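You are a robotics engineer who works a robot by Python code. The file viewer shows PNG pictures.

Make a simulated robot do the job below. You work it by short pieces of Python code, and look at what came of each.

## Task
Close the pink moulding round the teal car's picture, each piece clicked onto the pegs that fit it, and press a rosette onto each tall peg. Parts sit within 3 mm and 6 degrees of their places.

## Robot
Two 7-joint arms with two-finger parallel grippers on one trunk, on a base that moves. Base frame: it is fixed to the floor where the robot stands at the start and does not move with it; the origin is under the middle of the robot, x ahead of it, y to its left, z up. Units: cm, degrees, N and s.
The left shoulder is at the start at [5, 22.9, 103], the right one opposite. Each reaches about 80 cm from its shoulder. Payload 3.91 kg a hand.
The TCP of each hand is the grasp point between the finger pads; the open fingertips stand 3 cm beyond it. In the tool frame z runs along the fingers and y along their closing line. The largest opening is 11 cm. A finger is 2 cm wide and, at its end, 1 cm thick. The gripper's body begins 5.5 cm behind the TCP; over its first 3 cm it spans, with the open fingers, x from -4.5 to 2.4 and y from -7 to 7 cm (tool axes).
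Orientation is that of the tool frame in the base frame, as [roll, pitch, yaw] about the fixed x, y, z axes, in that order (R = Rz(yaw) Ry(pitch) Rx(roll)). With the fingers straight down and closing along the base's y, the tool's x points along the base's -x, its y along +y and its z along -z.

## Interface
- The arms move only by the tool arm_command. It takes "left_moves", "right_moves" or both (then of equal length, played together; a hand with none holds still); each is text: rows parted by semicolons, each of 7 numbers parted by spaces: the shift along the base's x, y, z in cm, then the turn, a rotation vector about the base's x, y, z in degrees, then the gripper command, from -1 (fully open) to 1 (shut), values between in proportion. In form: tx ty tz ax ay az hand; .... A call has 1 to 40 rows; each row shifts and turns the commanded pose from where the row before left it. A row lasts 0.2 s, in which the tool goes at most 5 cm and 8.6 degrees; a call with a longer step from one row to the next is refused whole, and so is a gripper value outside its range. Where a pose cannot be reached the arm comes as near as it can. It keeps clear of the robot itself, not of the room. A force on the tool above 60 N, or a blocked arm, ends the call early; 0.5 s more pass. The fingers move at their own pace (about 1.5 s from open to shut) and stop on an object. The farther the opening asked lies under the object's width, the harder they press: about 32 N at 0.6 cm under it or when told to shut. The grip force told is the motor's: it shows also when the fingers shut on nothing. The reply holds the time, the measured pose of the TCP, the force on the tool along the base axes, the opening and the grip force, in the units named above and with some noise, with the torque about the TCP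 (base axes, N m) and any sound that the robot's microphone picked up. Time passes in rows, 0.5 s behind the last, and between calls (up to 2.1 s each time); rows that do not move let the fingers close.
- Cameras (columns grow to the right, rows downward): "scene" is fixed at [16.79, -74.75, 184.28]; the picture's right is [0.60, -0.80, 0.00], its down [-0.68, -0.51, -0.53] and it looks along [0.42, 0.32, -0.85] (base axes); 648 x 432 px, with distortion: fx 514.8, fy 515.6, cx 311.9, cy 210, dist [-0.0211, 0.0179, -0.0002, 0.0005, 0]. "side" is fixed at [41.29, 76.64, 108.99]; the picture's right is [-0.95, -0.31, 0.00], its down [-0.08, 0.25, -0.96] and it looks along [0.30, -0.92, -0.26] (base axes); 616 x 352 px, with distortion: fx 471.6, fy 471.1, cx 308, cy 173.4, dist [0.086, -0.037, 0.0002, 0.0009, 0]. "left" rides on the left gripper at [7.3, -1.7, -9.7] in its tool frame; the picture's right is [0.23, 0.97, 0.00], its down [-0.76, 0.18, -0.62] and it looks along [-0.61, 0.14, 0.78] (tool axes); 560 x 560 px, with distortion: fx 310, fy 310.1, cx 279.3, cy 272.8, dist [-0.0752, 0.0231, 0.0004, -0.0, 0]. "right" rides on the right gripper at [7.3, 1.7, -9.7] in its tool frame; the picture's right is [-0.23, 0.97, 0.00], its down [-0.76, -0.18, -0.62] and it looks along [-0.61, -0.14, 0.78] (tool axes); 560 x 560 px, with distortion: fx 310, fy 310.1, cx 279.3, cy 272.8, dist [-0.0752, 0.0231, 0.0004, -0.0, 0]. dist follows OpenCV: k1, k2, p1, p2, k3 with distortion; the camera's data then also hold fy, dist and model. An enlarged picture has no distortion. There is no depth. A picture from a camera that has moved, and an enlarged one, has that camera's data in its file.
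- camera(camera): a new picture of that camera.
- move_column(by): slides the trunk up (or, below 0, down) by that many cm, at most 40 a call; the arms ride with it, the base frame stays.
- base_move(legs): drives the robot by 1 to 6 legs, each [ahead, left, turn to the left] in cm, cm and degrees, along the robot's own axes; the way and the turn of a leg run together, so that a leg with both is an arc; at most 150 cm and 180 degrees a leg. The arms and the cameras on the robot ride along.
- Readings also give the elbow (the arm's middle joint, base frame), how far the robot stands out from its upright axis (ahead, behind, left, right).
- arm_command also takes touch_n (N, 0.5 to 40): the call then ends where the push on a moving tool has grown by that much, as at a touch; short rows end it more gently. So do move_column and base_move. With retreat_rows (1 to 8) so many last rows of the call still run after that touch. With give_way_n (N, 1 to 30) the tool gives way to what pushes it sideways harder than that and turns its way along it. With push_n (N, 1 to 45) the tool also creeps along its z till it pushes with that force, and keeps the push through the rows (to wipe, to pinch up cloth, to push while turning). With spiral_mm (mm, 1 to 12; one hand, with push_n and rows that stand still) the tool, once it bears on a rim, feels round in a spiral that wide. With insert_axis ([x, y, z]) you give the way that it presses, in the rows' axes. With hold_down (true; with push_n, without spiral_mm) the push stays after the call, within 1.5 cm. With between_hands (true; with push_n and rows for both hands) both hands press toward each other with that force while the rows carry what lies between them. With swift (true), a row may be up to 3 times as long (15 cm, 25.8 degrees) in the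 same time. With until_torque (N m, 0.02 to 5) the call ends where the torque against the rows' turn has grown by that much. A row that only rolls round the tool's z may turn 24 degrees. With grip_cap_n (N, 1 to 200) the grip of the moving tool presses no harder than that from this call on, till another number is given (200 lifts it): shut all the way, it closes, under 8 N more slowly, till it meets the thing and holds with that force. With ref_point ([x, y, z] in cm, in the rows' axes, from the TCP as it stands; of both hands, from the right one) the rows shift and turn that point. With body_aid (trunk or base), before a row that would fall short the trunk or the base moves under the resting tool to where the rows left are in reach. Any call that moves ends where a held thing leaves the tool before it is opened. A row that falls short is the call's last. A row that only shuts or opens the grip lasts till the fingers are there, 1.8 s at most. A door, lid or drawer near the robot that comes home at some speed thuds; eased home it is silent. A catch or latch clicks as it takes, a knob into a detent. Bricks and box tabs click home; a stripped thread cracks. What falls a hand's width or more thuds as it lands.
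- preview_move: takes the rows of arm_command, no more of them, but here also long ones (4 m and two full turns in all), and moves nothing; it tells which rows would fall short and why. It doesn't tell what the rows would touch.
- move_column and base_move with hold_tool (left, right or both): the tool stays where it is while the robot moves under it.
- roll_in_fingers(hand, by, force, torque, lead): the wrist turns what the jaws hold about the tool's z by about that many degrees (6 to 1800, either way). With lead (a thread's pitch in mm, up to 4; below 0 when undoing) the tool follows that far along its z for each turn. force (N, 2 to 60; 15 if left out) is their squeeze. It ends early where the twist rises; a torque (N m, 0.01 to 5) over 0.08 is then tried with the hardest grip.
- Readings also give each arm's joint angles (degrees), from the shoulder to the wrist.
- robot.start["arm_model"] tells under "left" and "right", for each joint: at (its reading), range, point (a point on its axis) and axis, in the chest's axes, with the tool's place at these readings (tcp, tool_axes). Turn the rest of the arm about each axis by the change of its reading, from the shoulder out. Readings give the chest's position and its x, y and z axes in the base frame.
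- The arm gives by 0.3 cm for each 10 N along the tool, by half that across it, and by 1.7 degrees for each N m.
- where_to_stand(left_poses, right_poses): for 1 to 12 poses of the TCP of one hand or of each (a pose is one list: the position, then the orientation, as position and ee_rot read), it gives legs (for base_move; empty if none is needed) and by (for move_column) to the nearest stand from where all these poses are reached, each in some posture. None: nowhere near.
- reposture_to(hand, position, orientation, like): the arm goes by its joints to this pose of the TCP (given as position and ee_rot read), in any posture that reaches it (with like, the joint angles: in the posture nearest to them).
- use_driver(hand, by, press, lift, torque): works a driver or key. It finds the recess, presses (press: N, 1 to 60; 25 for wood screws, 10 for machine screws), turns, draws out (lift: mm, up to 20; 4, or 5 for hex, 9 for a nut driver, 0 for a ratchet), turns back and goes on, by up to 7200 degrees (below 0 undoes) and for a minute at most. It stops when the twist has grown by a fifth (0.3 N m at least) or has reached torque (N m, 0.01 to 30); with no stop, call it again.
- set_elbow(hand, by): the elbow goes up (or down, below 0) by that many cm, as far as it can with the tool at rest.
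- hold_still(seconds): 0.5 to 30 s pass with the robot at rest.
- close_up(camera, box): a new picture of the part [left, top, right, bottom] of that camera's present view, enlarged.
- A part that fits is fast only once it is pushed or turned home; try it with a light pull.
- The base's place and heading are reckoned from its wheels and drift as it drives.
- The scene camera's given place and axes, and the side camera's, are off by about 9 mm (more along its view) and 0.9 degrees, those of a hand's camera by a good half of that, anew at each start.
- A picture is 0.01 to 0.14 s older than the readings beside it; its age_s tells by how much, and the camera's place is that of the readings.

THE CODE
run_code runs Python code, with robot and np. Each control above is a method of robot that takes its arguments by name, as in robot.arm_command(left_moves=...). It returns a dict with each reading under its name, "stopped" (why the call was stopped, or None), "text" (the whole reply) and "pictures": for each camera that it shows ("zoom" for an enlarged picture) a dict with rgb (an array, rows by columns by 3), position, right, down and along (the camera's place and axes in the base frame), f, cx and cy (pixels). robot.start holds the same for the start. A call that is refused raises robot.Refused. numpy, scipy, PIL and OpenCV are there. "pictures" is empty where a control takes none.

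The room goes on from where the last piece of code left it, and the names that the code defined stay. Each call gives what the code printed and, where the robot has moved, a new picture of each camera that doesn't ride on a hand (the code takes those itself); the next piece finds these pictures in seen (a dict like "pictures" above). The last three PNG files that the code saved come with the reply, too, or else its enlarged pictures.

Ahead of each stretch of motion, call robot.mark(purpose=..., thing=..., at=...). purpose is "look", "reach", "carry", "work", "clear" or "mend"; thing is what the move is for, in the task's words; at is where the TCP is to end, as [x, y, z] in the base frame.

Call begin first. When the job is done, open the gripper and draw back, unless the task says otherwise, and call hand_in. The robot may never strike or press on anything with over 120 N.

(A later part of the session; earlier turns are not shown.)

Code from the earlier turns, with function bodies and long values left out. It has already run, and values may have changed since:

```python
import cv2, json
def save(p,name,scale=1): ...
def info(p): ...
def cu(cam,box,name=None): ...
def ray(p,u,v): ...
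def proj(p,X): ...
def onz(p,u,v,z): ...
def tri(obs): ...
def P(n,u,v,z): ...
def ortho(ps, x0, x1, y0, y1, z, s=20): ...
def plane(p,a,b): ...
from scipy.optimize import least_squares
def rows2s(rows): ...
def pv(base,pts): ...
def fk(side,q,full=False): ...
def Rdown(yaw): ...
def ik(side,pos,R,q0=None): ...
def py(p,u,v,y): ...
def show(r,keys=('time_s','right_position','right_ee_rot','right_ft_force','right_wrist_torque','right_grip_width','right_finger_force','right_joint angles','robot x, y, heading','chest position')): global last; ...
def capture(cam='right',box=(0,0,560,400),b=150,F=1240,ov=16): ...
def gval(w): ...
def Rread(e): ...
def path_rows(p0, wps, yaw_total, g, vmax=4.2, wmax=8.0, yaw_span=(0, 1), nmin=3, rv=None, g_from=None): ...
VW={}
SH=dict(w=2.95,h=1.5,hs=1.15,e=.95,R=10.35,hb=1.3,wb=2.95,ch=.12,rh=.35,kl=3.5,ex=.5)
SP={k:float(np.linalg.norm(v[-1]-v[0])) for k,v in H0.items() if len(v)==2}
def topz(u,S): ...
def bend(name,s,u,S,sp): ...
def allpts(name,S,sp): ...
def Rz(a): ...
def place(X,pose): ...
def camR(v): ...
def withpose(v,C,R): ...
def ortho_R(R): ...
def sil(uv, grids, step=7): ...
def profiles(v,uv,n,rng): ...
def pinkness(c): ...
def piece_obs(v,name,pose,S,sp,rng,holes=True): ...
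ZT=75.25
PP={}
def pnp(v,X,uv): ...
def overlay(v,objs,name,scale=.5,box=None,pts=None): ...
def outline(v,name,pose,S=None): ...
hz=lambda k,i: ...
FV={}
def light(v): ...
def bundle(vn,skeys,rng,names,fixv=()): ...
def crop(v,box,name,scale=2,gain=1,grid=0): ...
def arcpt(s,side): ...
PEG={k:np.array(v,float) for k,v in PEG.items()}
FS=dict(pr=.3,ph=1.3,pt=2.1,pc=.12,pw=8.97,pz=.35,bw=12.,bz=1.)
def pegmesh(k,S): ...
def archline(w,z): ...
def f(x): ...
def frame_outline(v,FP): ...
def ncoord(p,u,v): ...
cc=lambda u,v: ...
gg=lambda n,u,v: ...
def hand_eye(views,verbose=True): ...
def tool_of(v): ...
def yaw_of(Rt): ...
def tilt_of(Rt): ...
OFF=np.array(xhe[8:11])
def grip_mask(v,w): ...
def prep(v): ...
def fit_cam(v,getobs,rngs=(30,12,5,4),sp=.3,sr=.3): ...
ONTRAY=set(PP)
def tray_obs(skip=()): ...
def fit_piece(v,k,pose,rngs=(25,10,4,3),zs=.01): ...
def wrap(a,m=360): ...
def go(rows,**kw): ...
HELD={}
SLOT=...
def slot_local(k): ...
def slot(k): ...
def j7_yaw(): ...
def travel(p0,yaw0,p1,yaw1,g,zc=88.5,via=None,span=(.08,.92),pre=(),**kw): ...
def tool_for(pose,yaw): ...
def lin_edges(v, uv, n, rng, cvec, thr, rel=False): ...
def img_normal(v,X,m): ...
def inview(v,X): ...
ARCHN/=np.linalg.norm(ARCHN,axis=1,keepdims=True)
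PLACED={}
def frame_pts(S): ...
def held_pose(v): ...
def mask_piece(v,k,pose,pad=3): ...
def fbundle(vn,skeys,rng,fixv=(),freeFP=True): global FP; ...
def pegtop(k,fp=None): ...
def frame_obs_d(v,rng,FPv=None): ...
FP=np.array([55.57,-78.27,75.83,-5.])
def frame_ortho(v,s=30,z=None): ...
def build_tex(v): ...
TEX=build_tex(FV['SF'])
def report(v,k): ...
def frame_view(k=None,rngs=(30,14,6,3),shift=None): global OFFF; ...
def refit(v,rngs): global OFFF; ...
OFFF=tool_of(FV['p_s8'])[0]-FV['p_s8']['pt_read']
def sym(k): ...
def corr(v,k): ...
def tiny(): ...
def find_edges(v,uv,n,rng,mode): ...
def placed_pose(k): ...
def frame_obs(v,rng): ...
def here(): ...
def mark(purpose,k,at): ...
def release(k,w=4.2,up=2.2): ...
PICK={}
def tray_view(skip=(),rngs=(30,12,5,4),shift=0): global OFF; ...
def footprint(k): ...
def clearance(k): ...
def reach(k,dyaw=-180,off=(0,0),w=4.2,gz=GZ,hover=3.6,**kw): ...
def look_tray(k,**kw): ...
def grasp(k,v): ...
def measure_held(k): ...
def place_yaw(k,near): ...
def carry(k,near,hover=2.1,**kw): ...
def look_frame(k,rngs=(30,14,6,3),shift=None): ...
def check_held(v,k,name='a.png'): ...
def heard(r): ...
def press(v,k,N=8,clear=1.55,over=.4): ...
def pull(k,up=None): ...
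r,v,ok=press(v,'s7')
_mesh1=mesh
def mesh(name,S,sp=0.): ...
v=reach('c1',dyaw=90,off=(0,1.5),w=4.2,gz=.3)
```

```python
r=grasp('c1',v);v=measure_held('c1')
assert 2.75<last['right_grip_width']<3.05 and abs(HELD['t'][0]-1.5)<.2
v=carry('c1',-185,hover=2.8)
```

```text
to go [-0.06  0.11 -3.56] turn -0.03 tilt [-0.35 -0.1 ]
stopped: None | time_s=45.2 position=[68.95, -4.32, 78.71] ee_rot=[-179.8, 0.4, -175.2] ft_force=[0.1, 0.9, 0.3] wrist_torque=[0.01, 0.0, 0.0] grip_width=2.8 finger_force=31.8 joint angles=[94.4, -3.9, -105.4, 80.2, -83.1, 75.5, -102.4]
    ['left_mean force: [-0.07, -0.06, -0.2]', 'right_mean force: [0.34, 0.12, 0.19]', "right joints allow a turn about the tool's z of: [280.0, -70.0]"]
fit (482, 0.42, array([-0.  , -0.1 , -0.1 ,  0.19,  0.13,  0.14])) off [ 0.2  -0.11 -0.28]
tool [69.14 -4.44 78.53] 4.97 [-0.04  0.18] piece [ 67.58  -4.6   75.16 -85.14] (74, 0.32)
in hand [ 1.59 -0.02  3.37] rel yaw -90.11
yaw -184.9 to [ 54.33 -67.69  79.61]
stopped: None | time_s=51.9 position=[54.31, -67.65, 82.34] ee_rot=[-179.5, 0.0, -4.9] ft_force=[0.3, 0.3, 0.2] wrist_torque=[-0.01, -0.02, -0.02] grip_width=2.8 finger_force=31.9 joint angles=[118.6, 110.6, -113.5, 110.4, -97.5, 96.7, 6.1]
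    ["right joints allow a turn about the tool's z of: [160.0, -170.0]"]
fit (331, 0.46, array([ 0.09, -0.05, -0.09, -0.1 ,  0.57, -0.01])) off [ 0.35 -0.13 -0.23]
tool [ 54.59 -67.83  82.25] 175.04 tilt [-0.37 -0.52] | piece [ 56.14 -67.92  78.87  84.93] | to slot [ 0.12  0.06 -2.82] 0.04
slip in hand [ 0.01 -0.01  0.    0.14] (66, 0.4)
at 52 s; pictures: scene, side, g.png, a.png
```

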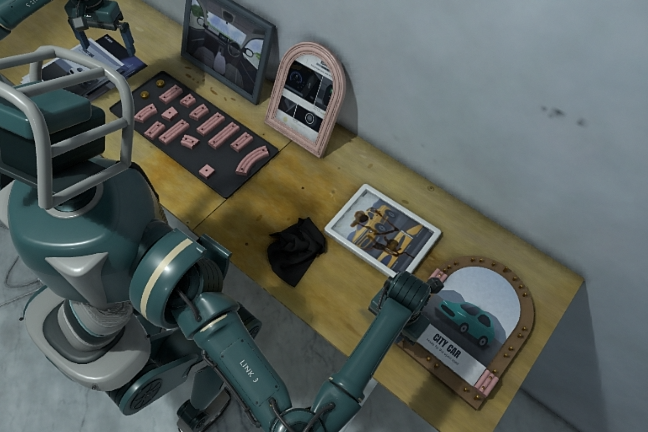

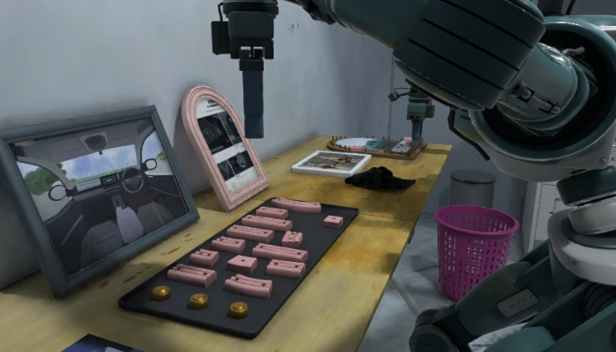

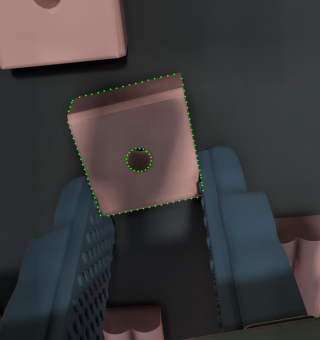

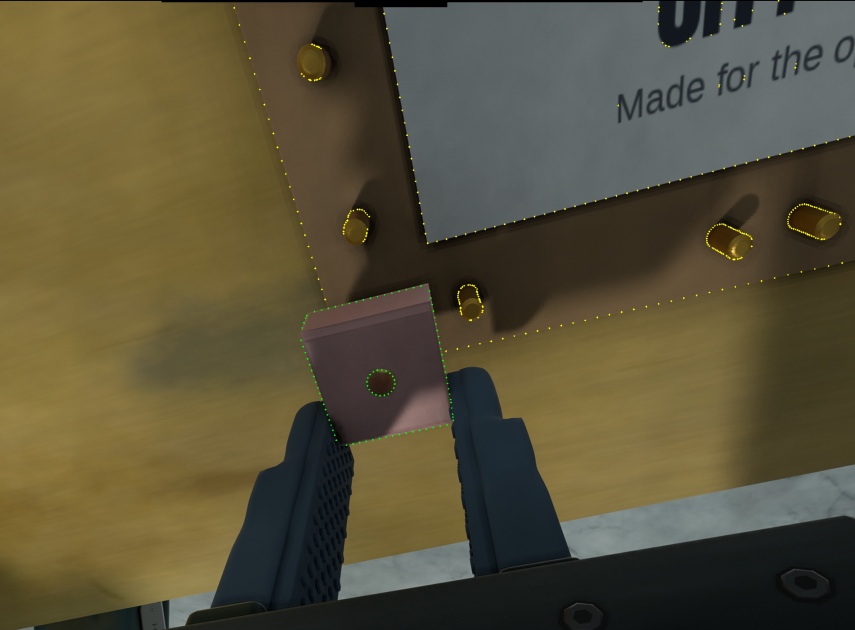

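```python
SH.update(lb=2.92,wb=2.98,h=1.375,hb=1.38,hk0=1.38,hk1=1.38)
def fit_piece(v,k,pose,rngs=(25,10,4,3),zs=0):
    X0=allpts(k,SH,SP.get(k,0));pose=np.array(pose,float);msk=np.array([1,1,1. if zs else 0,1])
    for rng in rngs:
        o=piece_obs(v,k,pose,SH,SP.get(k,0),rng)
        if o is None: print('piece not seen');return pose,None
        s=least_squares(lambda x:np.r_[((proj(v,place(X0[o[0]],pose+x*msk))-o[2])*o[1]).sum(1),x*.01],np.zeros(4),loss='cauchy',f_scale=max(.8,rng/6),x_scale=[.1,.1,.1,1]);pose=pose+s.x*msk
    return pose,(len(o[0]),round(float(np.median(np.abs(s.fun))),2))
vg=fit_cam(VW['g_c1'],tray_obs(['c1']),(4,3));p,Rt=tool_of(vg);pose,q=fit_piece(vg,'c1',PP['c1']);print(p,pose,q,fit_piece(vg,'c1',pose,(4,3),zs=1))
HELD.update(t=Rt.T@(pose[:3]-p),R=Rt.T@Rz(pose[3]));print(HELD['t']);report(v,'c1')
r,v,ok=press(v,'c1',clear=2.35);print('seated',ok)
if ok: pull('c1')
```

```text
[69.14 -4.44 78.53] [ 67.54  -4.59  75.25 -85.14] (74, 0.28) (array([ 67.54,  -4.59,  75.24, -85.16]), (74, 0.31))
[ 1.62 -0.01  3.27]
tool [ 54.59 -67.83  82.25] 175.04 tilt [-0.37 -0.52] | piece [ 56.18 -67.94  78.96  84.94] | to slot [ 0.09  0.08 -2.92] 0.03
corr [ 0.07  0.1  -2.92] [-0.25 -0.17  0.03]
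stopped: stopped in row 13 (right hand): the force on the tool changed by as much as was asked; the commanded pose now lies on the row's line, as far along as the tool got | time_s=55.3 position=[54.47, -67.71, 79.43] ee_rot=[-180.0, -0.1, -5.0] ft_force=[-0.4, 0.3, 2.5] wrist_torque=[0.0, 0.15, 0.02] grip_width=2.8 finger_force=32.0 joint angles=[116.0, 110.4, -117.1, 110.0, -99.1, 90.5, 6.4]
    ["right joints allow a turn about the tool's z of: [160.0, -170.0]", 'heard: snap', "stopped in row 13 (right hand): the force on the tool changed by as much as was asked; the commanded pose now lies on the row's line, as far along as the tool got"]
fit (335, 0.59, array([ 0.09,  0.03, -0.06,  0.08,  0.61, -0.03])) off [ 0.33 -0.07 -0.22]
tool [ 54.69 -67.73  79.36] 175.02 tilt [-0.06 -0.49] | piece [ 56.27 -67.86  76.08  84.92] | to slot [-0.01 -0.   -0.03] 0.05
slip in hand [ 0.01 -0.01  0.    0.19] (32, 0.1)
seated True
stopped: None | time_s=56.1 position=[54.44, -67.79, 79.53] ee_rot=[-180.0, -0.1, -4.9] ft_force=[1.9, -0.1, -2.4] wrist_torque=[-0.01, 0.15, 0.09] grip_width=2.8 finger_force=31.9 joint angles=[115.9, 110.5, -116.9, 110.1, -99.0, 90.6, 6.2]
    ['left_mean force: [0.26, 0.04, -0.08]', 'right_mean force: [2.81, 1.02, -2.02]', "right joints allow a turn about the tool's z of: [160.0, -170.0]"]
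pull 0.17 force -2.02
at 56 s; pictures: scene, side, b.png
```

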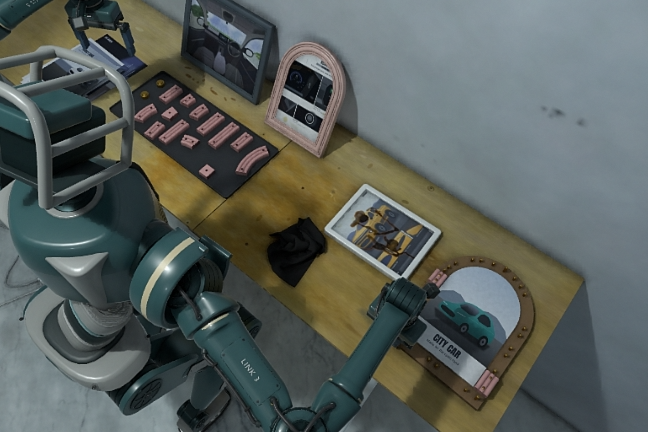

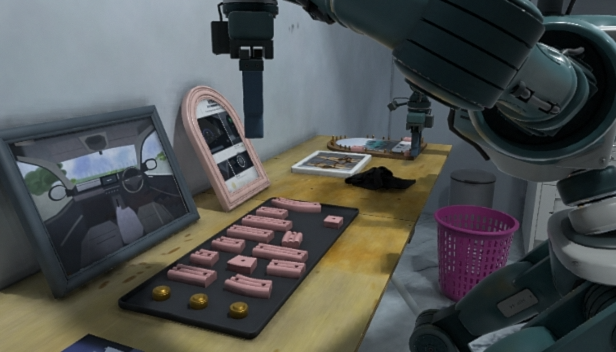

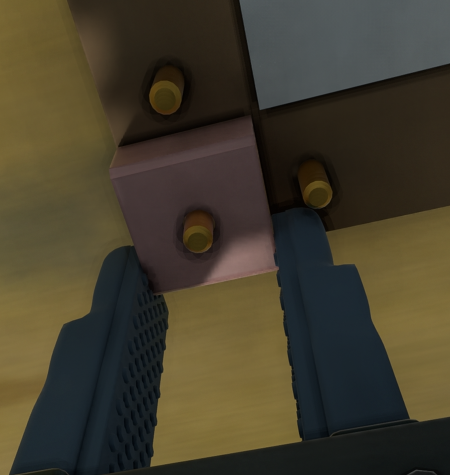

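```python
release('c1',w=4.0,up=2.6);PLACED['c1'][3]=90
v=reach('c2',dyaw=0,off=(1.5,0),w=4.2,gz=.3)
assert v['fit'][0]>150 and v['fit'][1]<.9
r=grasp('c2',v);v=measure_held('c2')
assert 2.75<last['right_grip_width']<3.05 and abs(HELD['t'][0]-1.55)<.2
v=carry('c2',-185,hover=2.8)
```

```text
stopped: None | time_s=57.4 position=[54.4, -67.61, 82.2] ee_rot=[-180.0, -0.1, -4.9] ft_force=[-0.7, 0.2, -0.6] wrist_torque=[0.02, -0.01, -0.04] grip_width=4.0 finger_force=0.0 joint angles=[116.0, 110.2, -112.2, 110.6, -97.3, 95.2, 6.4]
    ["right joints allow a turn about the tool's z of: [160.0, -170.0]"]
finger clearance {}
stopped: None | time_s=63.8 position=[64.98, -5.91, 82.43] ee_rot=[-179.6, -0.1, 176.6] ft_force=[0.0, 0.0, -0.8] wrist_torque=[-0.01, -0.02, 0.01] grip_width=4.18 finger_force=0.1 joint angles=[97.7, 0.6, -101.3, 93.0, -82.6, 78.7, -86.1]
    ["right joints allow a turn about the tool's z of: [280.0, -80.0]"]
fit (464, 0.28, array([-0.1 , -0.01,  0.05,  0.15, -0.09,  0.15])) off [ 0.12 -0.07 -0.23]
piece moved by [0.  0.  0.  0.6] (110, 0.35)
to go [ 0.13  0.03 -3.72] turn 0.41 tilt [ 0.15 -0.1 ]
stopped: None | time_s=65.7 position=[64.98, -5.95, 78.65] ee_rot=[179.9, 0.3, 177.1] ft_force=[-0.7, 0.4, 0.3] wrist_torque=[-0.01, 0.02, 0.03] grip_width=2.85 finger_force=32.4 joint angles=[94.2, 0.1, -104.5, 92.3, -86.6, 75.3, -86.1]
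    ['left_mean force: [-0.06, 0.09, -0.16]', 'right_mean force: [0.36, -0.28, -0.09]', "right joints allow a turn about the tool's z of: [260.0, -80.0]"]
fit (147, 0.41, array([ 0.14,  0.05,  0.13, -0.22,  0.43,  0.14])) off [ 0.18 -0.05 -0.14]
tool [65.06 -5.97 78.63] -2.78 [ 0.14 -0.12] piece [63.52 -5.9  75.25 -2.74] (63, 0.86)
in hand [1.53 0.01 3.38] rel yaw 0.04
yaw -185.1 to [ 52.57 -88.56  79.64]
stopped: None | time_s=72.1 position=[52.73, -88.63, 82.57] ee_rot=[179.9, 0.2, -5.2] ft_force=[0.3, 0.1, 0.3] wrist_torque=[0.02, 0.01, -0.06] grip_width=2.85 finger_force=32.0 joint angles=[111.5, 96.3, -110.9, 56.2, -92.4, 89.3, -34.8]
    ["right joints allow a turn about the tool's z of: [200.0, -130.0]"]
fit (505, 0.41, array([-0.02,  0.02, -0.1 , -0.02,  0.37, -0.14])) off [ 0.25 -0.04 -0.28]
tool [ 52.91 -88.64  82.34] 174.65 tilt [ 0.05 -0.64] | piece [ 54.39 -88.79  78.94 174.68] | to slot [ 0.03  0.01 -2.9 ] 0.28
slip in hand [ 0.    0.02  0.   -0.15] (79, 0.52)
at 72 s; pictures: scene, side, g.png, a.png
```

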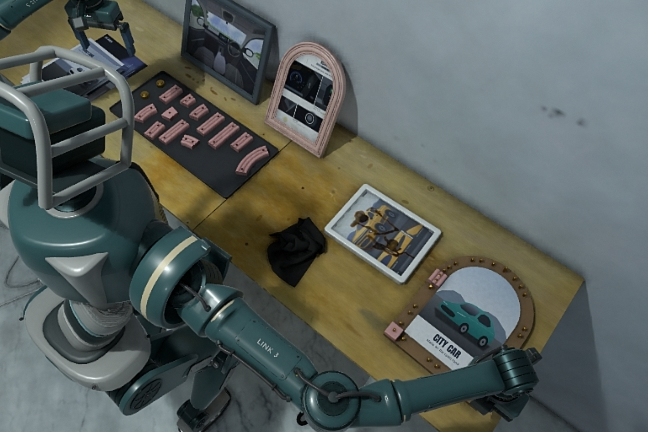

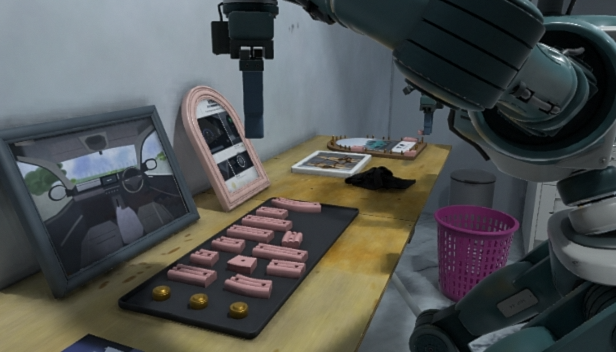

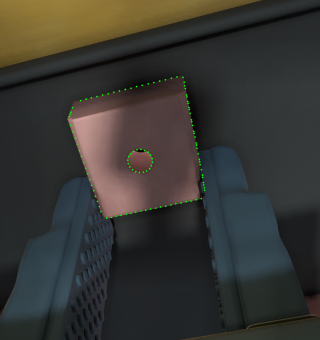

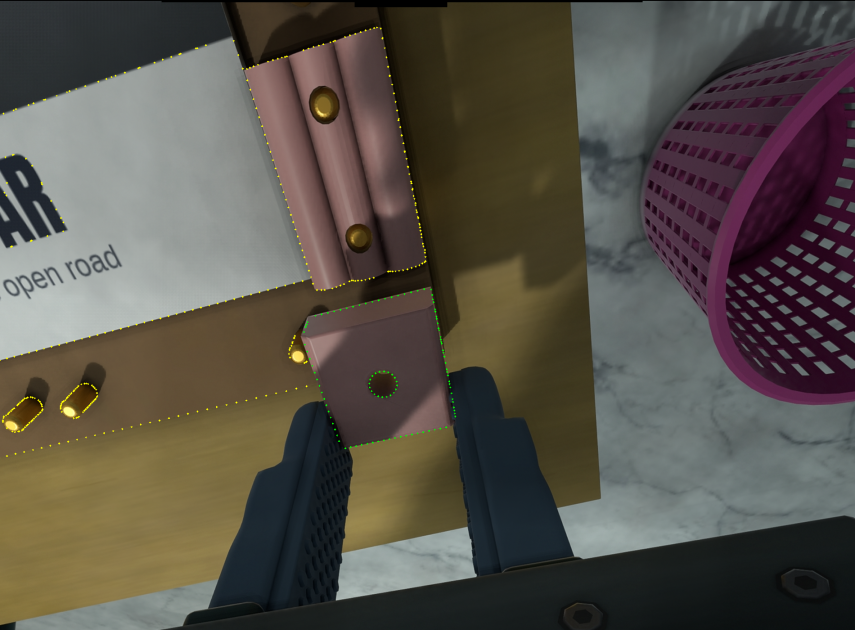

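```python
def held_free(v,k,onframe):
    vv=dict(v,valid=v.get('valid0',v['valid']),onframe=onframe);p,Rt=tool_of(v);pose,q=fit_piece(vv,k,held_pose(v),(6,3,3),zs=1)
    return Rt.T@(pose[:3]-p),wrap(pose[3]-yaw_of(Rt)),q
a=held_free(VW['g_c2'],'c2',False);b=held_free(v,'c2',True);print(a,b)
HELD['t']=a[0];report(v,'c2')
r,v,ok=press(v,'c2',clear=2.35);print('seated',ok)
if ok: pull('c2')
```

```text
(array([1.57, 0.01, 3.28]), np.float64(0.08983415579217535), (63, 0.3)) (array([ 1.57, -0.01,  3.3 ]), np.float64(-0.29745123946634067), (80, 0.39))
tool [ 52.91 -88.64  82.34] 174.65 tilt [ 0.05 -0.64] | piece [ 54.43 -88.8   79.04 174.68] | to slot [-0.    0.02 -2.99] 0.28
corr [-0.05 -0.   -3.01] [ 0.13 -0.53  0.28]
stopped: stopped in row 13 (right hand): the force on the tool changed by as much as was asked; the commanded pose now lies on the row's line, as far along as the tool got | time_s=75.5 position=[52.64, -88.56, 79.51] ee_rot=[-180.0, -0.2, -4.7] ft_force=[-1.9, 0.0, 4.4] wrist_torque=[-0.05, 0.07, 0.01] grip_width=2.85 finger_force=32.0 joint angles=[108.1, 95.8, -115.2, 55.4, -87.2, 83.0, -35.8]
    ["right joints allow a turn about the tool's z of: [200.0, -130.0]", 'heard: snap', "stopped in row 13 (right hand): the force on the tool changed by as much as was asked; the commanded pose now lies on the row's line, as far along as the tool got"]
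fit (412, 0.65, array([ 0.13, -0.01,  0.02,  0.04,  0.39, -0.08])) off [ 0.31 -0.04 -0.21]
tool [ 52.87 -88.65  79.37] 175.21 tilt [-0.08 -0.16] | piece [ 54.42 -88.79  76.08 175.24] | to slot [ 0.    0.   -0.04] -0.28
slip in hand [ 0.01  0.    0.   -0.08] (53, 0.31)
seated True
stopped: None | time_s=76.4 position=[52.64, -88.56, 79.51] ee_rot=[-179.9, -0.2, -4.7] ft_force=[0.9, 0.4, -2.6] wrist_torque=[-0.08, 0.12, -0.05] grip_width=2.85 finger_force=31.6 joint angles=[108.1, 95.9, -115.0, 55.5, -87.3, 83.2, -35.8]
    ['left_mean force: [0.06, -0.17, 0.02]', 'right_mean force: [0.8, 0.77, -2.24]', "right joints allow a turn about the tool's z of: [200.0, -130.0]"]
pull 0.22 force -2.24
at 76 s; pictures: scene, side, b.png
```

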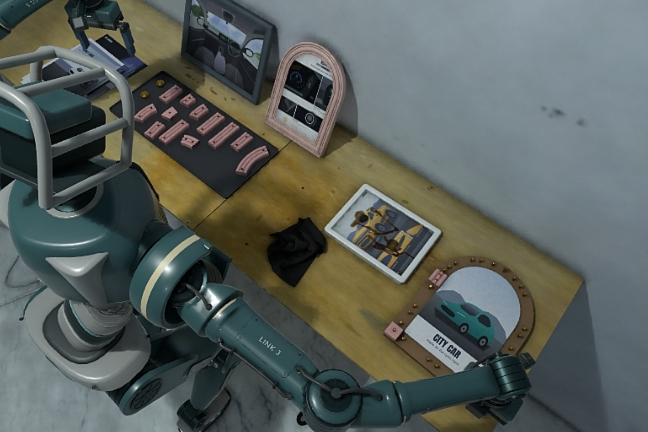

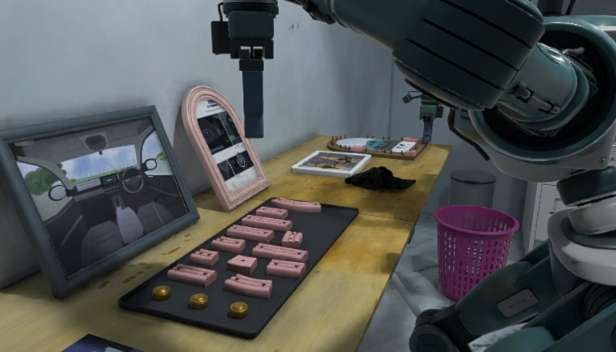

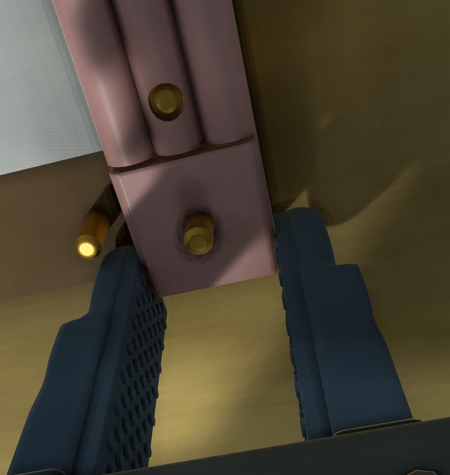

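```python
def measure_held(k):
    v=tray_view([k],(20,8,4,3));VW['g_'+k]=v;p,Rt=tool_of(v)
    pose0,q0=fit_piece(v,k,PP[k]);pose,q=fit_piece(v,k,pose0,(6,3,3),zs=1);print('tool',p,round(yaw_of(Rt),2),tilt_of(Rt),'piece',pose0,q0,'free',pose,q)
    if v['fit'][0]>300 and abs(pose[2]-ZT)<.08: pose=(pose+pose0)/2
    HELD.update(k=k,t=Rt.T@(pose[:3]-p),R=Rt.T@Rz(pose[3]),rel=wrap(pose[3]-yaw_of(Rt)));print('in hand',HELD['t'],'rel yaw',round(HELD['rel'],2))
    ONTRAY.discard(k);overlay(v,[outline(v,k,pose)],'g.png',.35,(750,250,1650,1350));return v
def fetch(k,**kw):
    v=reach(k,**kw);assert v['fit'][0]>100 and v['fit'][1]<.9
    grasp(k,v);v=measure_held(k);assert 2.75<last['right_grip_width']<3.1 and 3.36<HELD['t'][2]<3.6,'check the grip'
    return v
print('foot',onz(seen['scene'],[180,228,215,200],[415,398,412,430],2))
release('c2',w=4.0,up=2.6)
v=fetch('s3')
v=carry('s3',-95)
```

```text
foot [[ 15.9  -20.04   2.  ]
 [ 29.73 -29.23   2.  ]
 [ 23.7  -28.77   2.  ]
 [ 16.52 -28.64   2.  ]]
stopped: None | time_s=78.1 position=[52.56, -88.58, 82.24] ee_rot=[-179.9, -0.3, -4.7] ft_force=[-0.5, 1.0, 0.5] wrist_torque=[-0.02, -0.01, -0.01] grip_width=3.98 finger_force=0.0 joint angles=[109.2, 96.7, -109.3, 56.6, -91.5, 88.4, -35.4]
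    ["right joints allow a turn about the tool's z of: [200.0, -130.0]"]
finger clearance {'s4': 0.79}
stopped: None | time_s=83.9 position=[75.16, -1.12, 82.33] ee_rot=[-179.9, -0.2, -3.3] ft_force=[0.0, 0.0, 0.3] wrist_torque=[0.03, 0.0, 0.0] grip_width=4.2 finger_force=0.0 joint angles=[94.6, -13.2, -102.2, 56.4, -79.1, 81.3, 71.3]
    ["right joints allow a turn about the tool's z of: [100.0, -240.0]"]
fit (1255, 0.4, array([-0.09,  0.11, -0.03, -0.04, -0.09,  0.1 ])) off [ 0.1   0.04 -0.18]
piece moved by [-0.    0.    0.   -0.05] (242, 0.33)
to go [ 0.2  -0.02 -3.58] turn 0.14 tilt [-0.09  0.39]
stopped: None | time_s=85.7 position=[75.27, -1.1, 78.81] ee_rot=[-179.8, -0.4, -2.8] ft_force=[0.3, 0.5, 0.4] wrist_torque=[0.0, -0.05, 0.0] grip_width=2.88 finger_force=32.3 joint angles=[91.0, -13.9, -104.4, 54.8, -80.9, 78.4, 70.2]
    ['left_mean force: [-0.01, -0.09, 0.07]', 'right_mean force: [0.12, -0.24, 0.24]', "right joints allow a turn about the tool's z of: [100.0, -240.0]"]
fit (656, 0.43, array([ 0.05, -0.07,  0.02, -0.06,  0.03,  0.09])) off [ 0.15 -0.05 -0.15]
tool [75.31 -1.11 78.81] 177.34 [-0.08  0.39] piece [75.32 -1.11 75.25 -2.72] (132, 0.24) free [75.32 -1.11 75.25 -2.72] (133, 0.23)
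in hand [-0.02  0.01  3.56] rel yaw 179.94
yaw -95.0 to [ 54.65 -82.59  79.81]
stopped: None | time_s=91.2 position=[54.75, -82.62, 81.89] ee_rot=[180.0, -0.1, 84.8] ft_force=[0.7, 0.1, -0.8] wrist_torque=[-0.02, -0.01, -0.02] grip_width=2.88 finger_force=32.4 joint angles=[105.8, 100.5, -106.0, 74.1, -92.5, 88.8, -111.2]
    ["right joints allow a turn about the tool's z of: [280.0, -60.0]"]
fit (635, 0.47, array([ 0.07,  0.04, -0.01, -0.25,  0.01, -0.05])) off [ 0.37 -0.04 -0.19]
tool [ 55.01 -82.68  81.82] -95.18 tilt [ 0.14 -0.03] | piece [ 55.01 -82.7   78.26  84.76] | to slot [-0.05  0.05 -2.22] 0.21
slip in hand [-0.01  0.01  0.    0.01] (159, 0.3)
at 91 s; pictures: scene, side, g.png, a.png
```

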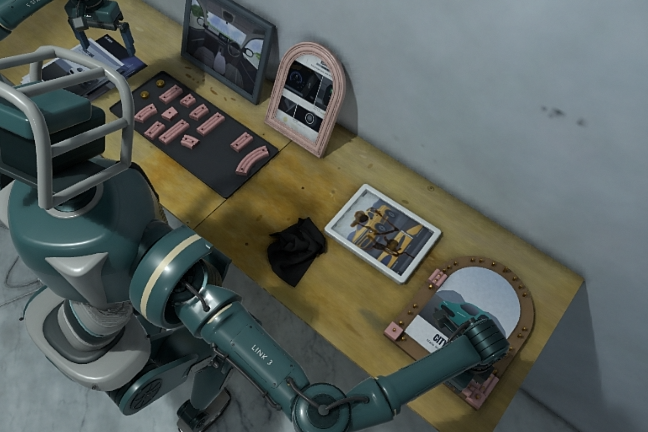

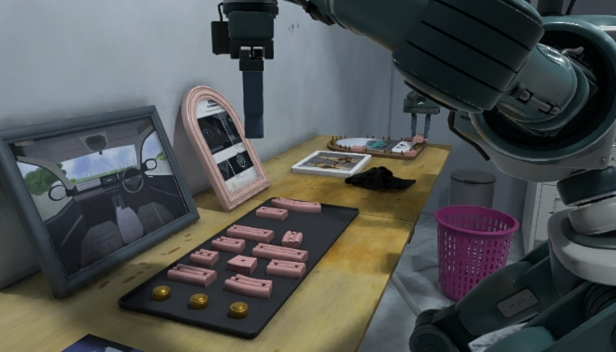

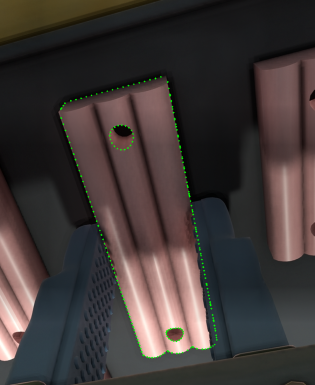

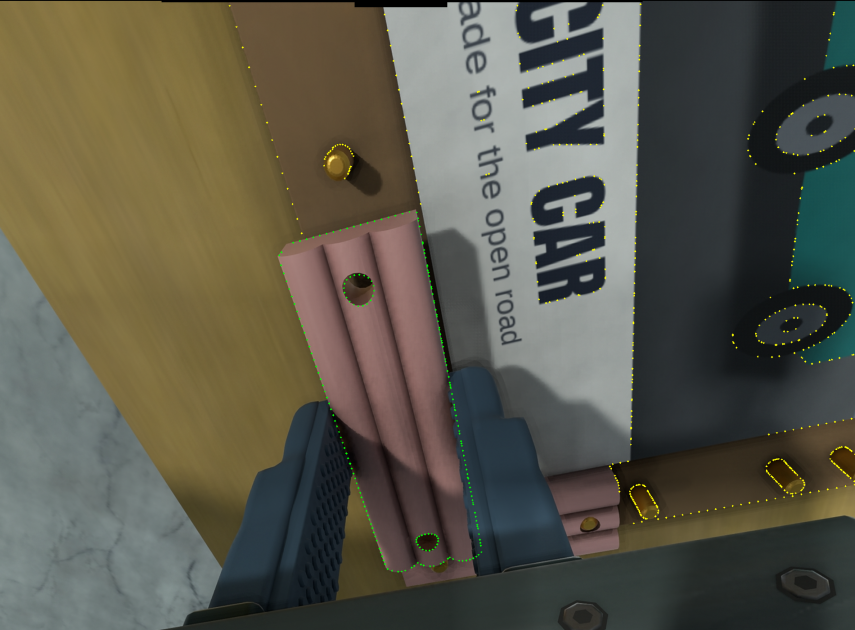

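```python
r,v,ok=press(v,'s3',clear=1.6);print('seated',ok)
if ok: pull('s3')
```

```text
corr [-0.04  0.02 -2.22] [0.38 0.02 0.21]
stopped: None | time_s=93.4 position=[54.62, -82.63, 79.8] ee_rot=[-179.8, -0.4, 85.0] ft_force=[-0.6, 0.2, 7.3] wrist_torque=[-0.12, 0.25, 0.03] grip_width=2.88 finger_force=32.4 joint angles=[103.7, 99.8, -109.0, 73.0, -90.2, 84.4, -111.7]
    ["right joints allow a turn about the tool's z of: [280.0, -60.0]", 'heard: snap']
fit (534, 0.32, array([-0.04,  0.  , -0.13, -0.02, -0.12, -0.18])) off [ 0.33 -0.04 -0.32]
tool [ 54.96 -82.67  79.58] -95.15 tilt [-0.45 -0.04] | piece [ 54.97 -82.66  76.03  84.79] | to slot [-0.    0.    0.02] 0.18
slip in hand [-0.01  0.    0.    0.18] (141, 0.33)
seated True
stopped: None | time_s=94.3 position=[54.62, -82.63, 79.8] ee_rot=[-179.8, -0.4, 85.0] ft_force=[-0.6, 0.3, 4.9] wrist_torque=[-0.11, 0.21, 0.0] grip_width=2.88 finger_force=32.0 joint angles=[103.7, 99.9, -108.9, 73.2, -90.3, 84.6, -111.6]
    ['left_mean force: [0.12, -0.09, -0.12]', 'right_mean force: [-0.45, 0.56, 2.65]', "right joints allow a turn about the tool's z of: [280.0, -60.0]"]
pull 0.25 force 2.65
at 94 s; pictures: scene, side, b.png
```

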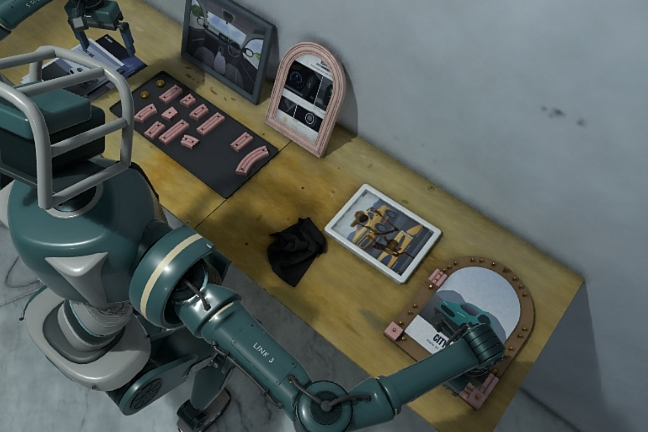

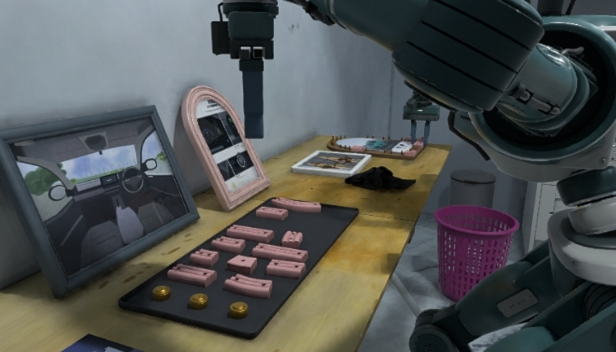

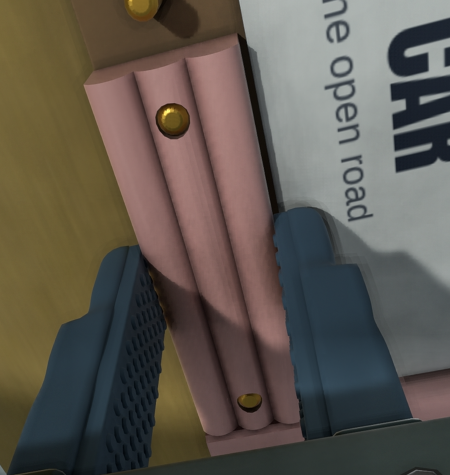

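```python
def pull(k):
    for i in range(2):
        f0=last['right_mean force'][2] if i or 'right_mean force' in last else last['right_ft_force'][2];up=float(np.clip((f0+2.4)/24,.08,.45))
        r=go([[0,0,up,0,0,0,1]]+[[0,0,0,0,0,0,1]]*3);fz=r['right_mean force'][2];print('pull',round(up,2),'force',fz)
        if fz<-1.1 or abs(fz)<.35 and f0<1: break
    return fz
def arcoff(k): return (0,10.5-np.sqrt(10.5**2-SP.get(k,0)**2/4)-.028)
fz=pull('s3');assert fz<-1
release('s3')
v=fetch('a5',dyaw=0,off=arcoff('a5'))
print(slot('a5'),place_yaw('a5',-116))
```

```text
stopped: None | time_s=95.2 position=[54.62, -82.63, 79.8] ee_rot=[-179.8, -0.5, 85.0] ft_force=[1.0, 1.8, -3.4] wrist_torque=[-0.18, 0.15, 0.0] grip_width=2.88 finger_force=32.3 joint angles=[103.6, 100.0, -108.7, 73.3, -90.4, 84.6, -111.6]
    ['left_mean force: [-0.24, -0.26, 0.09]', 'right_mean force: [0.36, 0.51, -2.45]', "right joints allow a turn about the tool's z of: [280.0, -60.0]"]
pull 0.21 force -2.45
stopped: None | time_s=96.4 position=[54.66, -82.58, 82.03] ee_rot=[-179.8, -0.4, 84.9] ft_force=[0.2, 0.3, 0.6] wrist_torque=[0.0, 0.0, 0.01] grip_width=4.18 finger_force=0.1 joint angles=[104.2, 100.3, -104.7, 73.7, -91.9, 89.0, -111.4]
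    ["right joints allow a turn about the tool's z of: [280.0, -60.0]"]
finger clearance {'s2': 0.74}
stopped: None | time_s=102.2 position=[67.92, 4.77, 82.51] ee_rot=[179.8, -0.4, 100.7] ft_force=[-0.4, -0.7, -0.6] wrist_torque=[0.02, -0.01, -0.01] grip_width=4.18 finger_force=0.1 joint angles=[95.1, -20.3, -100.3, 61.1, -79.9, 81.3, -20.7]
    ["right joints allow a turn about the tool's z of: [190.0, -150.0]"]
fit (645, 0.39, array([-0.04, -0.01, -0.05, -0.03, -0.04,  0.07])) off [ 0.12 -0.06 -0.2 ]
piece moved by [-0.    0.    0.   -0.08] (121, 0.28)
to go [ 0.22  0.07 -3.65] turn -0.44 tilt [-0.43  0.2 ]
stopped: None | time_s=104.1 position=[68.23, 4.88, 78.9] ee_rot=[-179.9, -0.3, 100.2] ft_force=[0.2, -0.1, -0.1] wrist_torque=[-0.01, 0.01, 0.03] grip_width=2.95 finger_force=32.3 joint angles=[91.1, -21.5, -103.2, 58.4, -81.6, 78.8, -21.6]
    ['left_mean force: [-0.07, 0.16, -0.05]', 'right_mean force: [0.18, 0.19, -0.23]', "right joints allow a turn about the tool's z of: [190.0, -150.0]"]
fit (442, 0.42, array([-0.08, -0.01, -0.06, -0.18,  0.06,  0.01])) off [ 0.03 -0.1  -0.24]
tool [68.2   4.81 78.74] -79.73 [-0.09 -0.25] piece [ 68.16   4.82  75.25 -79.68] (79, 0.28) free [ 68.17   4.83  75.27 -79.66] (79, 0.16)
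in hand [ 0.01 -0.01  3.49] rel yaw 0.06
[  83.12  -84.61   76.05 -116.54] -116.60102222965588
at 104 s; pictures: scene, side, a.png, g.png
```

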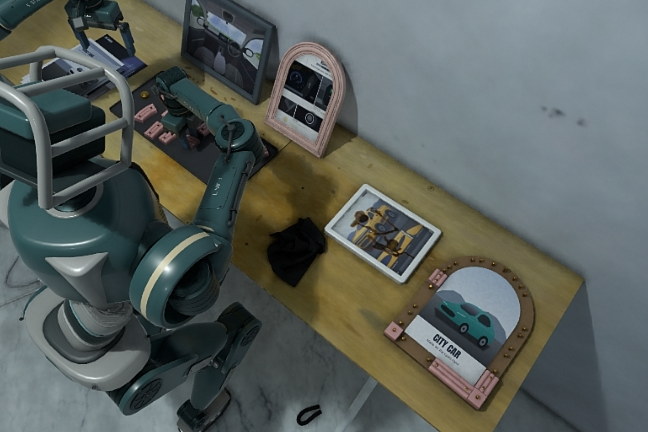

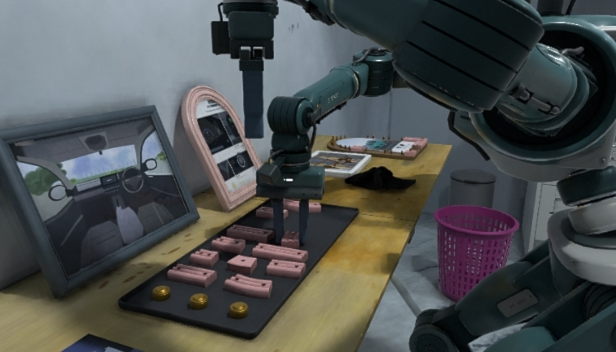

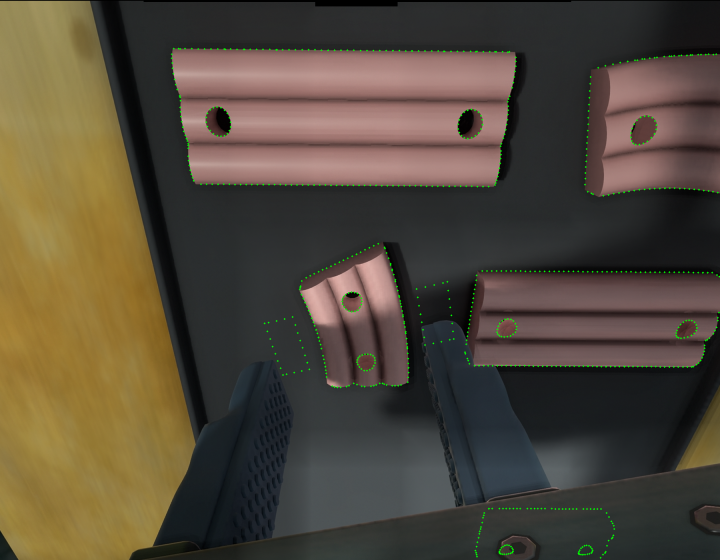

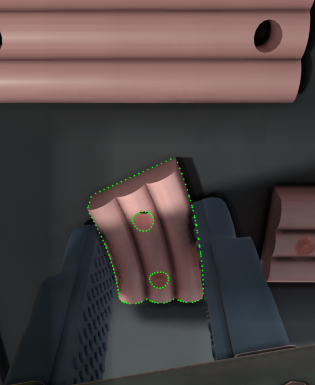

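```python
def coarse(v,kind,skip=(),span=1.6):
    Xs=[];Ns=[]
    if kind=='frame':
        Rf=Rz(FP[3]);D=frame_pts(FS)
        for X,m in((place(D['tex'],FP),TEX[1]@Rf.T),(place(D['pic'][:len(ARCHN)],FP),ARCHN@Rf.T),(place(D['board'],FP),ARCHN@Rf.T)):
            s=inview(v,X)
            if s.any(): Xs.append(X[s]);Ns.append(img_normal(v,X[s],m[s])[1])
        objs=[(place(D[k],FP),(17,32)) for k in PEG if not any(k in SLOT.get(j,()) for j in PLACED)]
        ps=[(k,placed_pose(k)) for k in PLACED if k[0]!='r']
    else: objs=[];ps=[(k,PP[k]) for k in ONTRAY if k not in skip]
    for k,pose in ps:
        V=mesh(k,SH,SP.get(k,0))[0];objs.append((place(V.reshape(-1,3),pose),V.shape[:2]))
    for X,sh in objs:
        if inview(v,X[::30]).any() and ((X-v['position'])@v['along']).min()>4:
            ids,n,_=sil(proj(v,X),[np.arange(len(X)).reshape(sh)],8);Xs.append(X[ids]);Ns.append(n)
    X=np.concatenate(Xs);n=np.concatenate(Ns);im=cv2.GaussianBlur(np.sqrt(v['rgb'].astype(np.float32)+4),(0,0),4)
    gx=cv2.Sobel(im,cv2.CV_32F,1,0)/8;gy=cv2.Sobel(im,cv2.CV_32F,0,1)/8;ok=cv2.erode(v['valid'].view(np.uint8),np.ones((21,21),np.uint8))>0;h,w=ok.shape;best=[]
    for dx in np.arange(-span,span+.01,.07):
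        for dy in np.arange(-span,span+.01,.07):
            uv=proj(v,X-[dx,dy,0]).round().astype(int);s=(uv[:,0]>=0)&(uv[:,0]<w)&(uv[:,1]>=0)&(uv[:,1]<h);a,b=uv[s,1],uv[s,0]
            g=np.abs(gx[a,b]*n[s,:1]+gy[a,b]*n[s,1:]).max(1);t=np.abs(gx[a,b]*n[s,1:]-gy[a,b]*n[s,:1]).max(1)
            best.append(((np.minimum(np.maximum(g-t,0),.15)*ok[a,b]).sum(),dx,dy))
    best.sort(reverse=True);print('coarse',np.round(best[0],2),'median',round(best[len(best)//2][0],1));return np.array([best[0][1],best[0][2],0])
def frame_view(k=None,rngs=(30,14,6,3),shift=None,search=False):
    v=prep(capture());v['position']=v['position']-OFF+OFFF+(0 if shift is None else shift);v['valid0']=v['valid'].copy()
    if k: v['valid']=v['valid0']&~mask_piece(v,k,held_pose(v))
    if search: v['position']=v['position']+coarse(v,'frame');rngs=(16,10,6,3)
    return refit(v,rngs)
def tray_view(skip=(),rngs=(30,12,5,4),shift=0,search=False):
    global OFF
    v=prep(capture());v['position']=v['position']+shift
    if search: v['position']=v['position']+coarse(v,'tray',skip)
    v=fit_cam(v,tray_obs(skip),rngs);OFF=tool_of(v)[0]-v['pt_read'];print('fit',v.get('fit'),'off',OFF);return v
def base_now(): return np.array(last['robot x, y, heading'],float)
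def drive_vec(stand): return np.r_[np.array(stand)-base_now()[:2],0]
def drive(dv):
    h=np.radians(base_now()[2]);c,s=np.cos(h),np.sin(h)
    r=robot.base_move(legs=[[float(c*dv[0]+s*dv[1]),float(-s*dv[0]+c*dv[1]),0]]);show(r,keys=('time_s','right_position','right_ee_rot','right_ft_force','right_grip_width','robot x, y, heading'));assert r['stopped'] is None;return r
def carry_drive(k,near,stand,hover=4.2,**kw):
    global OFF
    yaw=place_yaw(k,near) if k[0]!='r' else near;tp=tool_for(slot(k),yaw)-OFFF;mark('carry',k,tp);dv=drive_vec(stand);print('yaw',round(yaw,1),'to',tp,'drive',dv)
    travel(here(),j7_yaw(),tp+[0,0,hover]-dv,yaw,1,**kw);drive(dv)
    o0=OFFF.copy();v=frame_view(k,search=True);OFF=OFF+(OFFF-o0)*[1,1,0];VW['p_'+k]=v;report(v,k);check_held(v,k);return v
def lower(v,k,h=1.75):
    d,rv=corr(v,k);dz=d[2]+h;assert np.linalg.norm(d[:2])<2.5 and -5<dz<=0
    go([[d[0]*a,d[1]*a,dz*b,*(rv*a),1] for a,b in((.5,.3),(.4,.4),(.1,.3))])
    return look_frame(k,(14,6,3))
v=carry_drive('a5',-116,(31.5,-29))
```

```text
yaw -116.6 to [ 82.79 -84.59  79.85] drive [  4.01 -15.     0.  ]
stopped: None | time_s=109.1 position=[78.78, -69.52, 84.04] ee_rot=[-180.0, -0.2, 63.5] ft_force=[0.2, 0.0, 0.5] wrist_torque=[0.01, 0.0, -0.02] grip_width=2.95 finger_force=31.8 joint angles=[99.1, 59.3, -107.7, 50.8, -79.9, 85.4, -73.5]
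    ["right joints allow a turn about the tool's z of: [240.0, -100.0]"]
stopped: None | time_s=111.2 position=[82.46, -84.71, 84.09] ee_rot=[-180.0, -0.2, 63.5] ft_force=[-0.5, 0.1, 0.1] grip_width=2.95 robot x, y, heading=[31.26, -29.22, -0.5]
coarse [122.4    0.01  -0.13] median 20.3
fit (890, 0.24, array([ 0.02,  0.02,  0.06, -0.1 , -0.05, -0.1 ])) off [ 0.37 -0.15 -0.25]
tool [ 82.76 -84.85  83.9 ] -116.62 tilt [-0.16  0.07] | piece [  82.75  -84.83   80.42 -116.56] | to slot [ 0.37  0.22 -4.37] 0.02
slip in hand [ 0.    0.01  0.   -0.07] (94, 0.28)
at 111 s; pictures: scene, side, a.png
```

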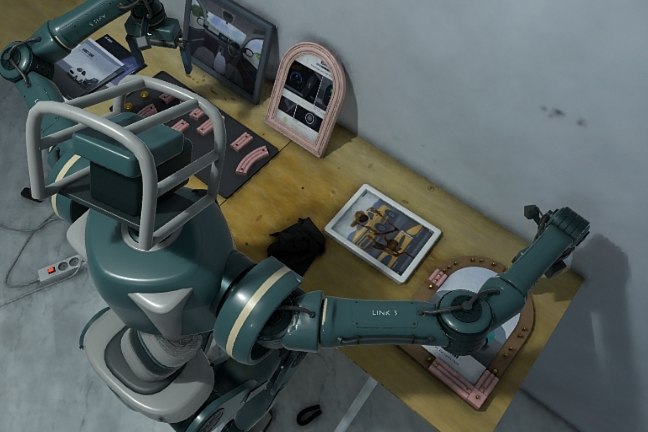

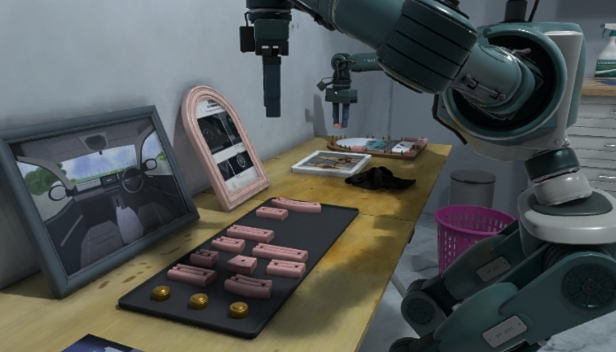

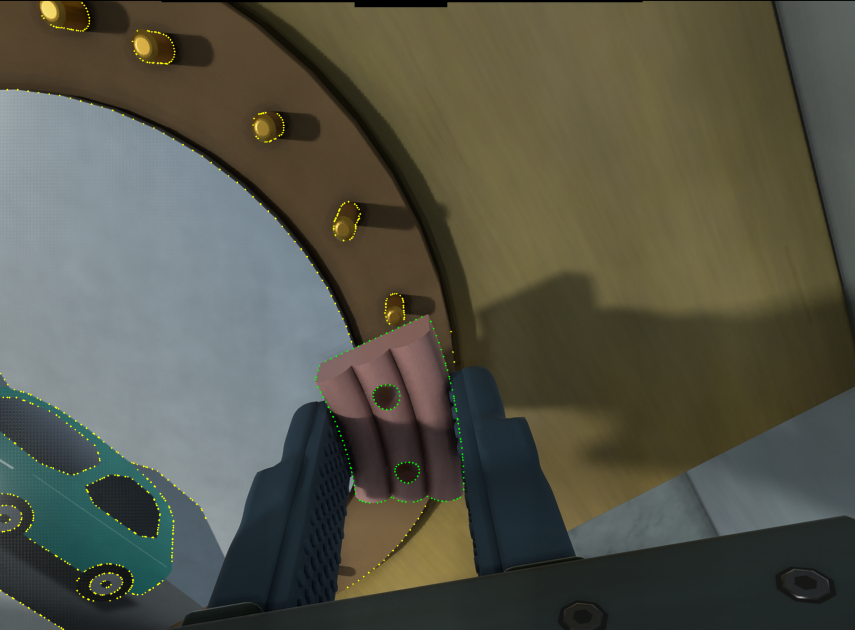

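```python
def seat(v,k,**kw):
    r,v,ok=press(v,k,**kw);print('seated',ok)
    if not ok: return v,False
    fz=pull(k);return v,fz<-1
v=lower(v,'a5')
assert v['fit'][1]<.8
v,ok=seat(v,'a5');print(ok)
```

```text
stopped: None | time_s=112.2 position=[82.92, -84.6, 81.29] ee_rot=[-180.0, -0.2, 63.5] ft_force=[0.3, 0.5, -0.3] wrist_torque=[0.0, -0.03, 0.01] grip_width=2.95 finger_force=32.1 joint angles=[95.5, 58.2, -107.4, 49.5, -79.2, 82.3, -73.7]
    ["right joints allow a turn about the tool's z of: [250.0, -90.0]"]
fit (668, 0.27, array([ 0.05,  0.12,  0.05, -0.16,  0.03, -0.08])) off [ 0.4  -0.05 -0.18]
tool [ 83.17 -84.65  81.21] -116.58 tilt [-0.15  0.03] | piece [  83.16  -84.63   77.72 -116.52] | to slot [-0.05  0.02 -1.68] -0.02
slip in hand [-0.    0.01  0.   -0.04] (94, 0.32)
corr [-0.04  0.01 -1.68] [ 0.05  0.12 -0.02]
stopped: None | time_s=114.4 position=[82.91, -84.53, 79.77] ee_rot=[-179.9, -0.3, 63.4] ft_force=[-0.3, -0.4, 6.2] wrist_torque=[0.02, 0.16, -0.02] grip_width=2.95 finger_force=32.0 joint angles=[93.1, 57.9, -107.2, 48.9, -78.7, 80.3, -74.0]
    ["right joints allow a turn about the tool's z of: [250.0, -90.0]", 'heard: snap']
fit (554, 0.31, array([-0.05, -0.02, -0.11, -0.15,  0.01, -0.01])) off [ 0.35 -0.1  -0.28]
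tool [ 83.14 -84.63  79.52] -116.61 tilt [-0.26  0.05] | piece [  83.13  -84.6    76.03 -116.55] | to slot [-0.01 -0.01  0.01] 0.01
slip in hand [-0.    0.    0.   -0.01] (98, 0.41)
seated True
stopped: None | time_s=115.5 position=[82.91, -84.53, 79.78] ee_rot=[-179.9, -0.3, 63.4] ft_force=[0.5, -0.1, -3.1] wrist_torque=[0.01, 0.0, -0.02] grip_width=2.95 finger_force=32.0 joint angles=[93.2, 58.0, -107.2, 49.2, -78.8, 80.4, -73.9]
    ['left_mean force: [0.15, -0.18, 0.03]', 'right_mean force: [0.45, -0.02, -1.59]', "right joints allow a turn about the tool's z of: [250.0, -90.0]"]
pull 0.36 force -1.59
True
at 115 s; pictures: scene, side, a.png, b.png
```

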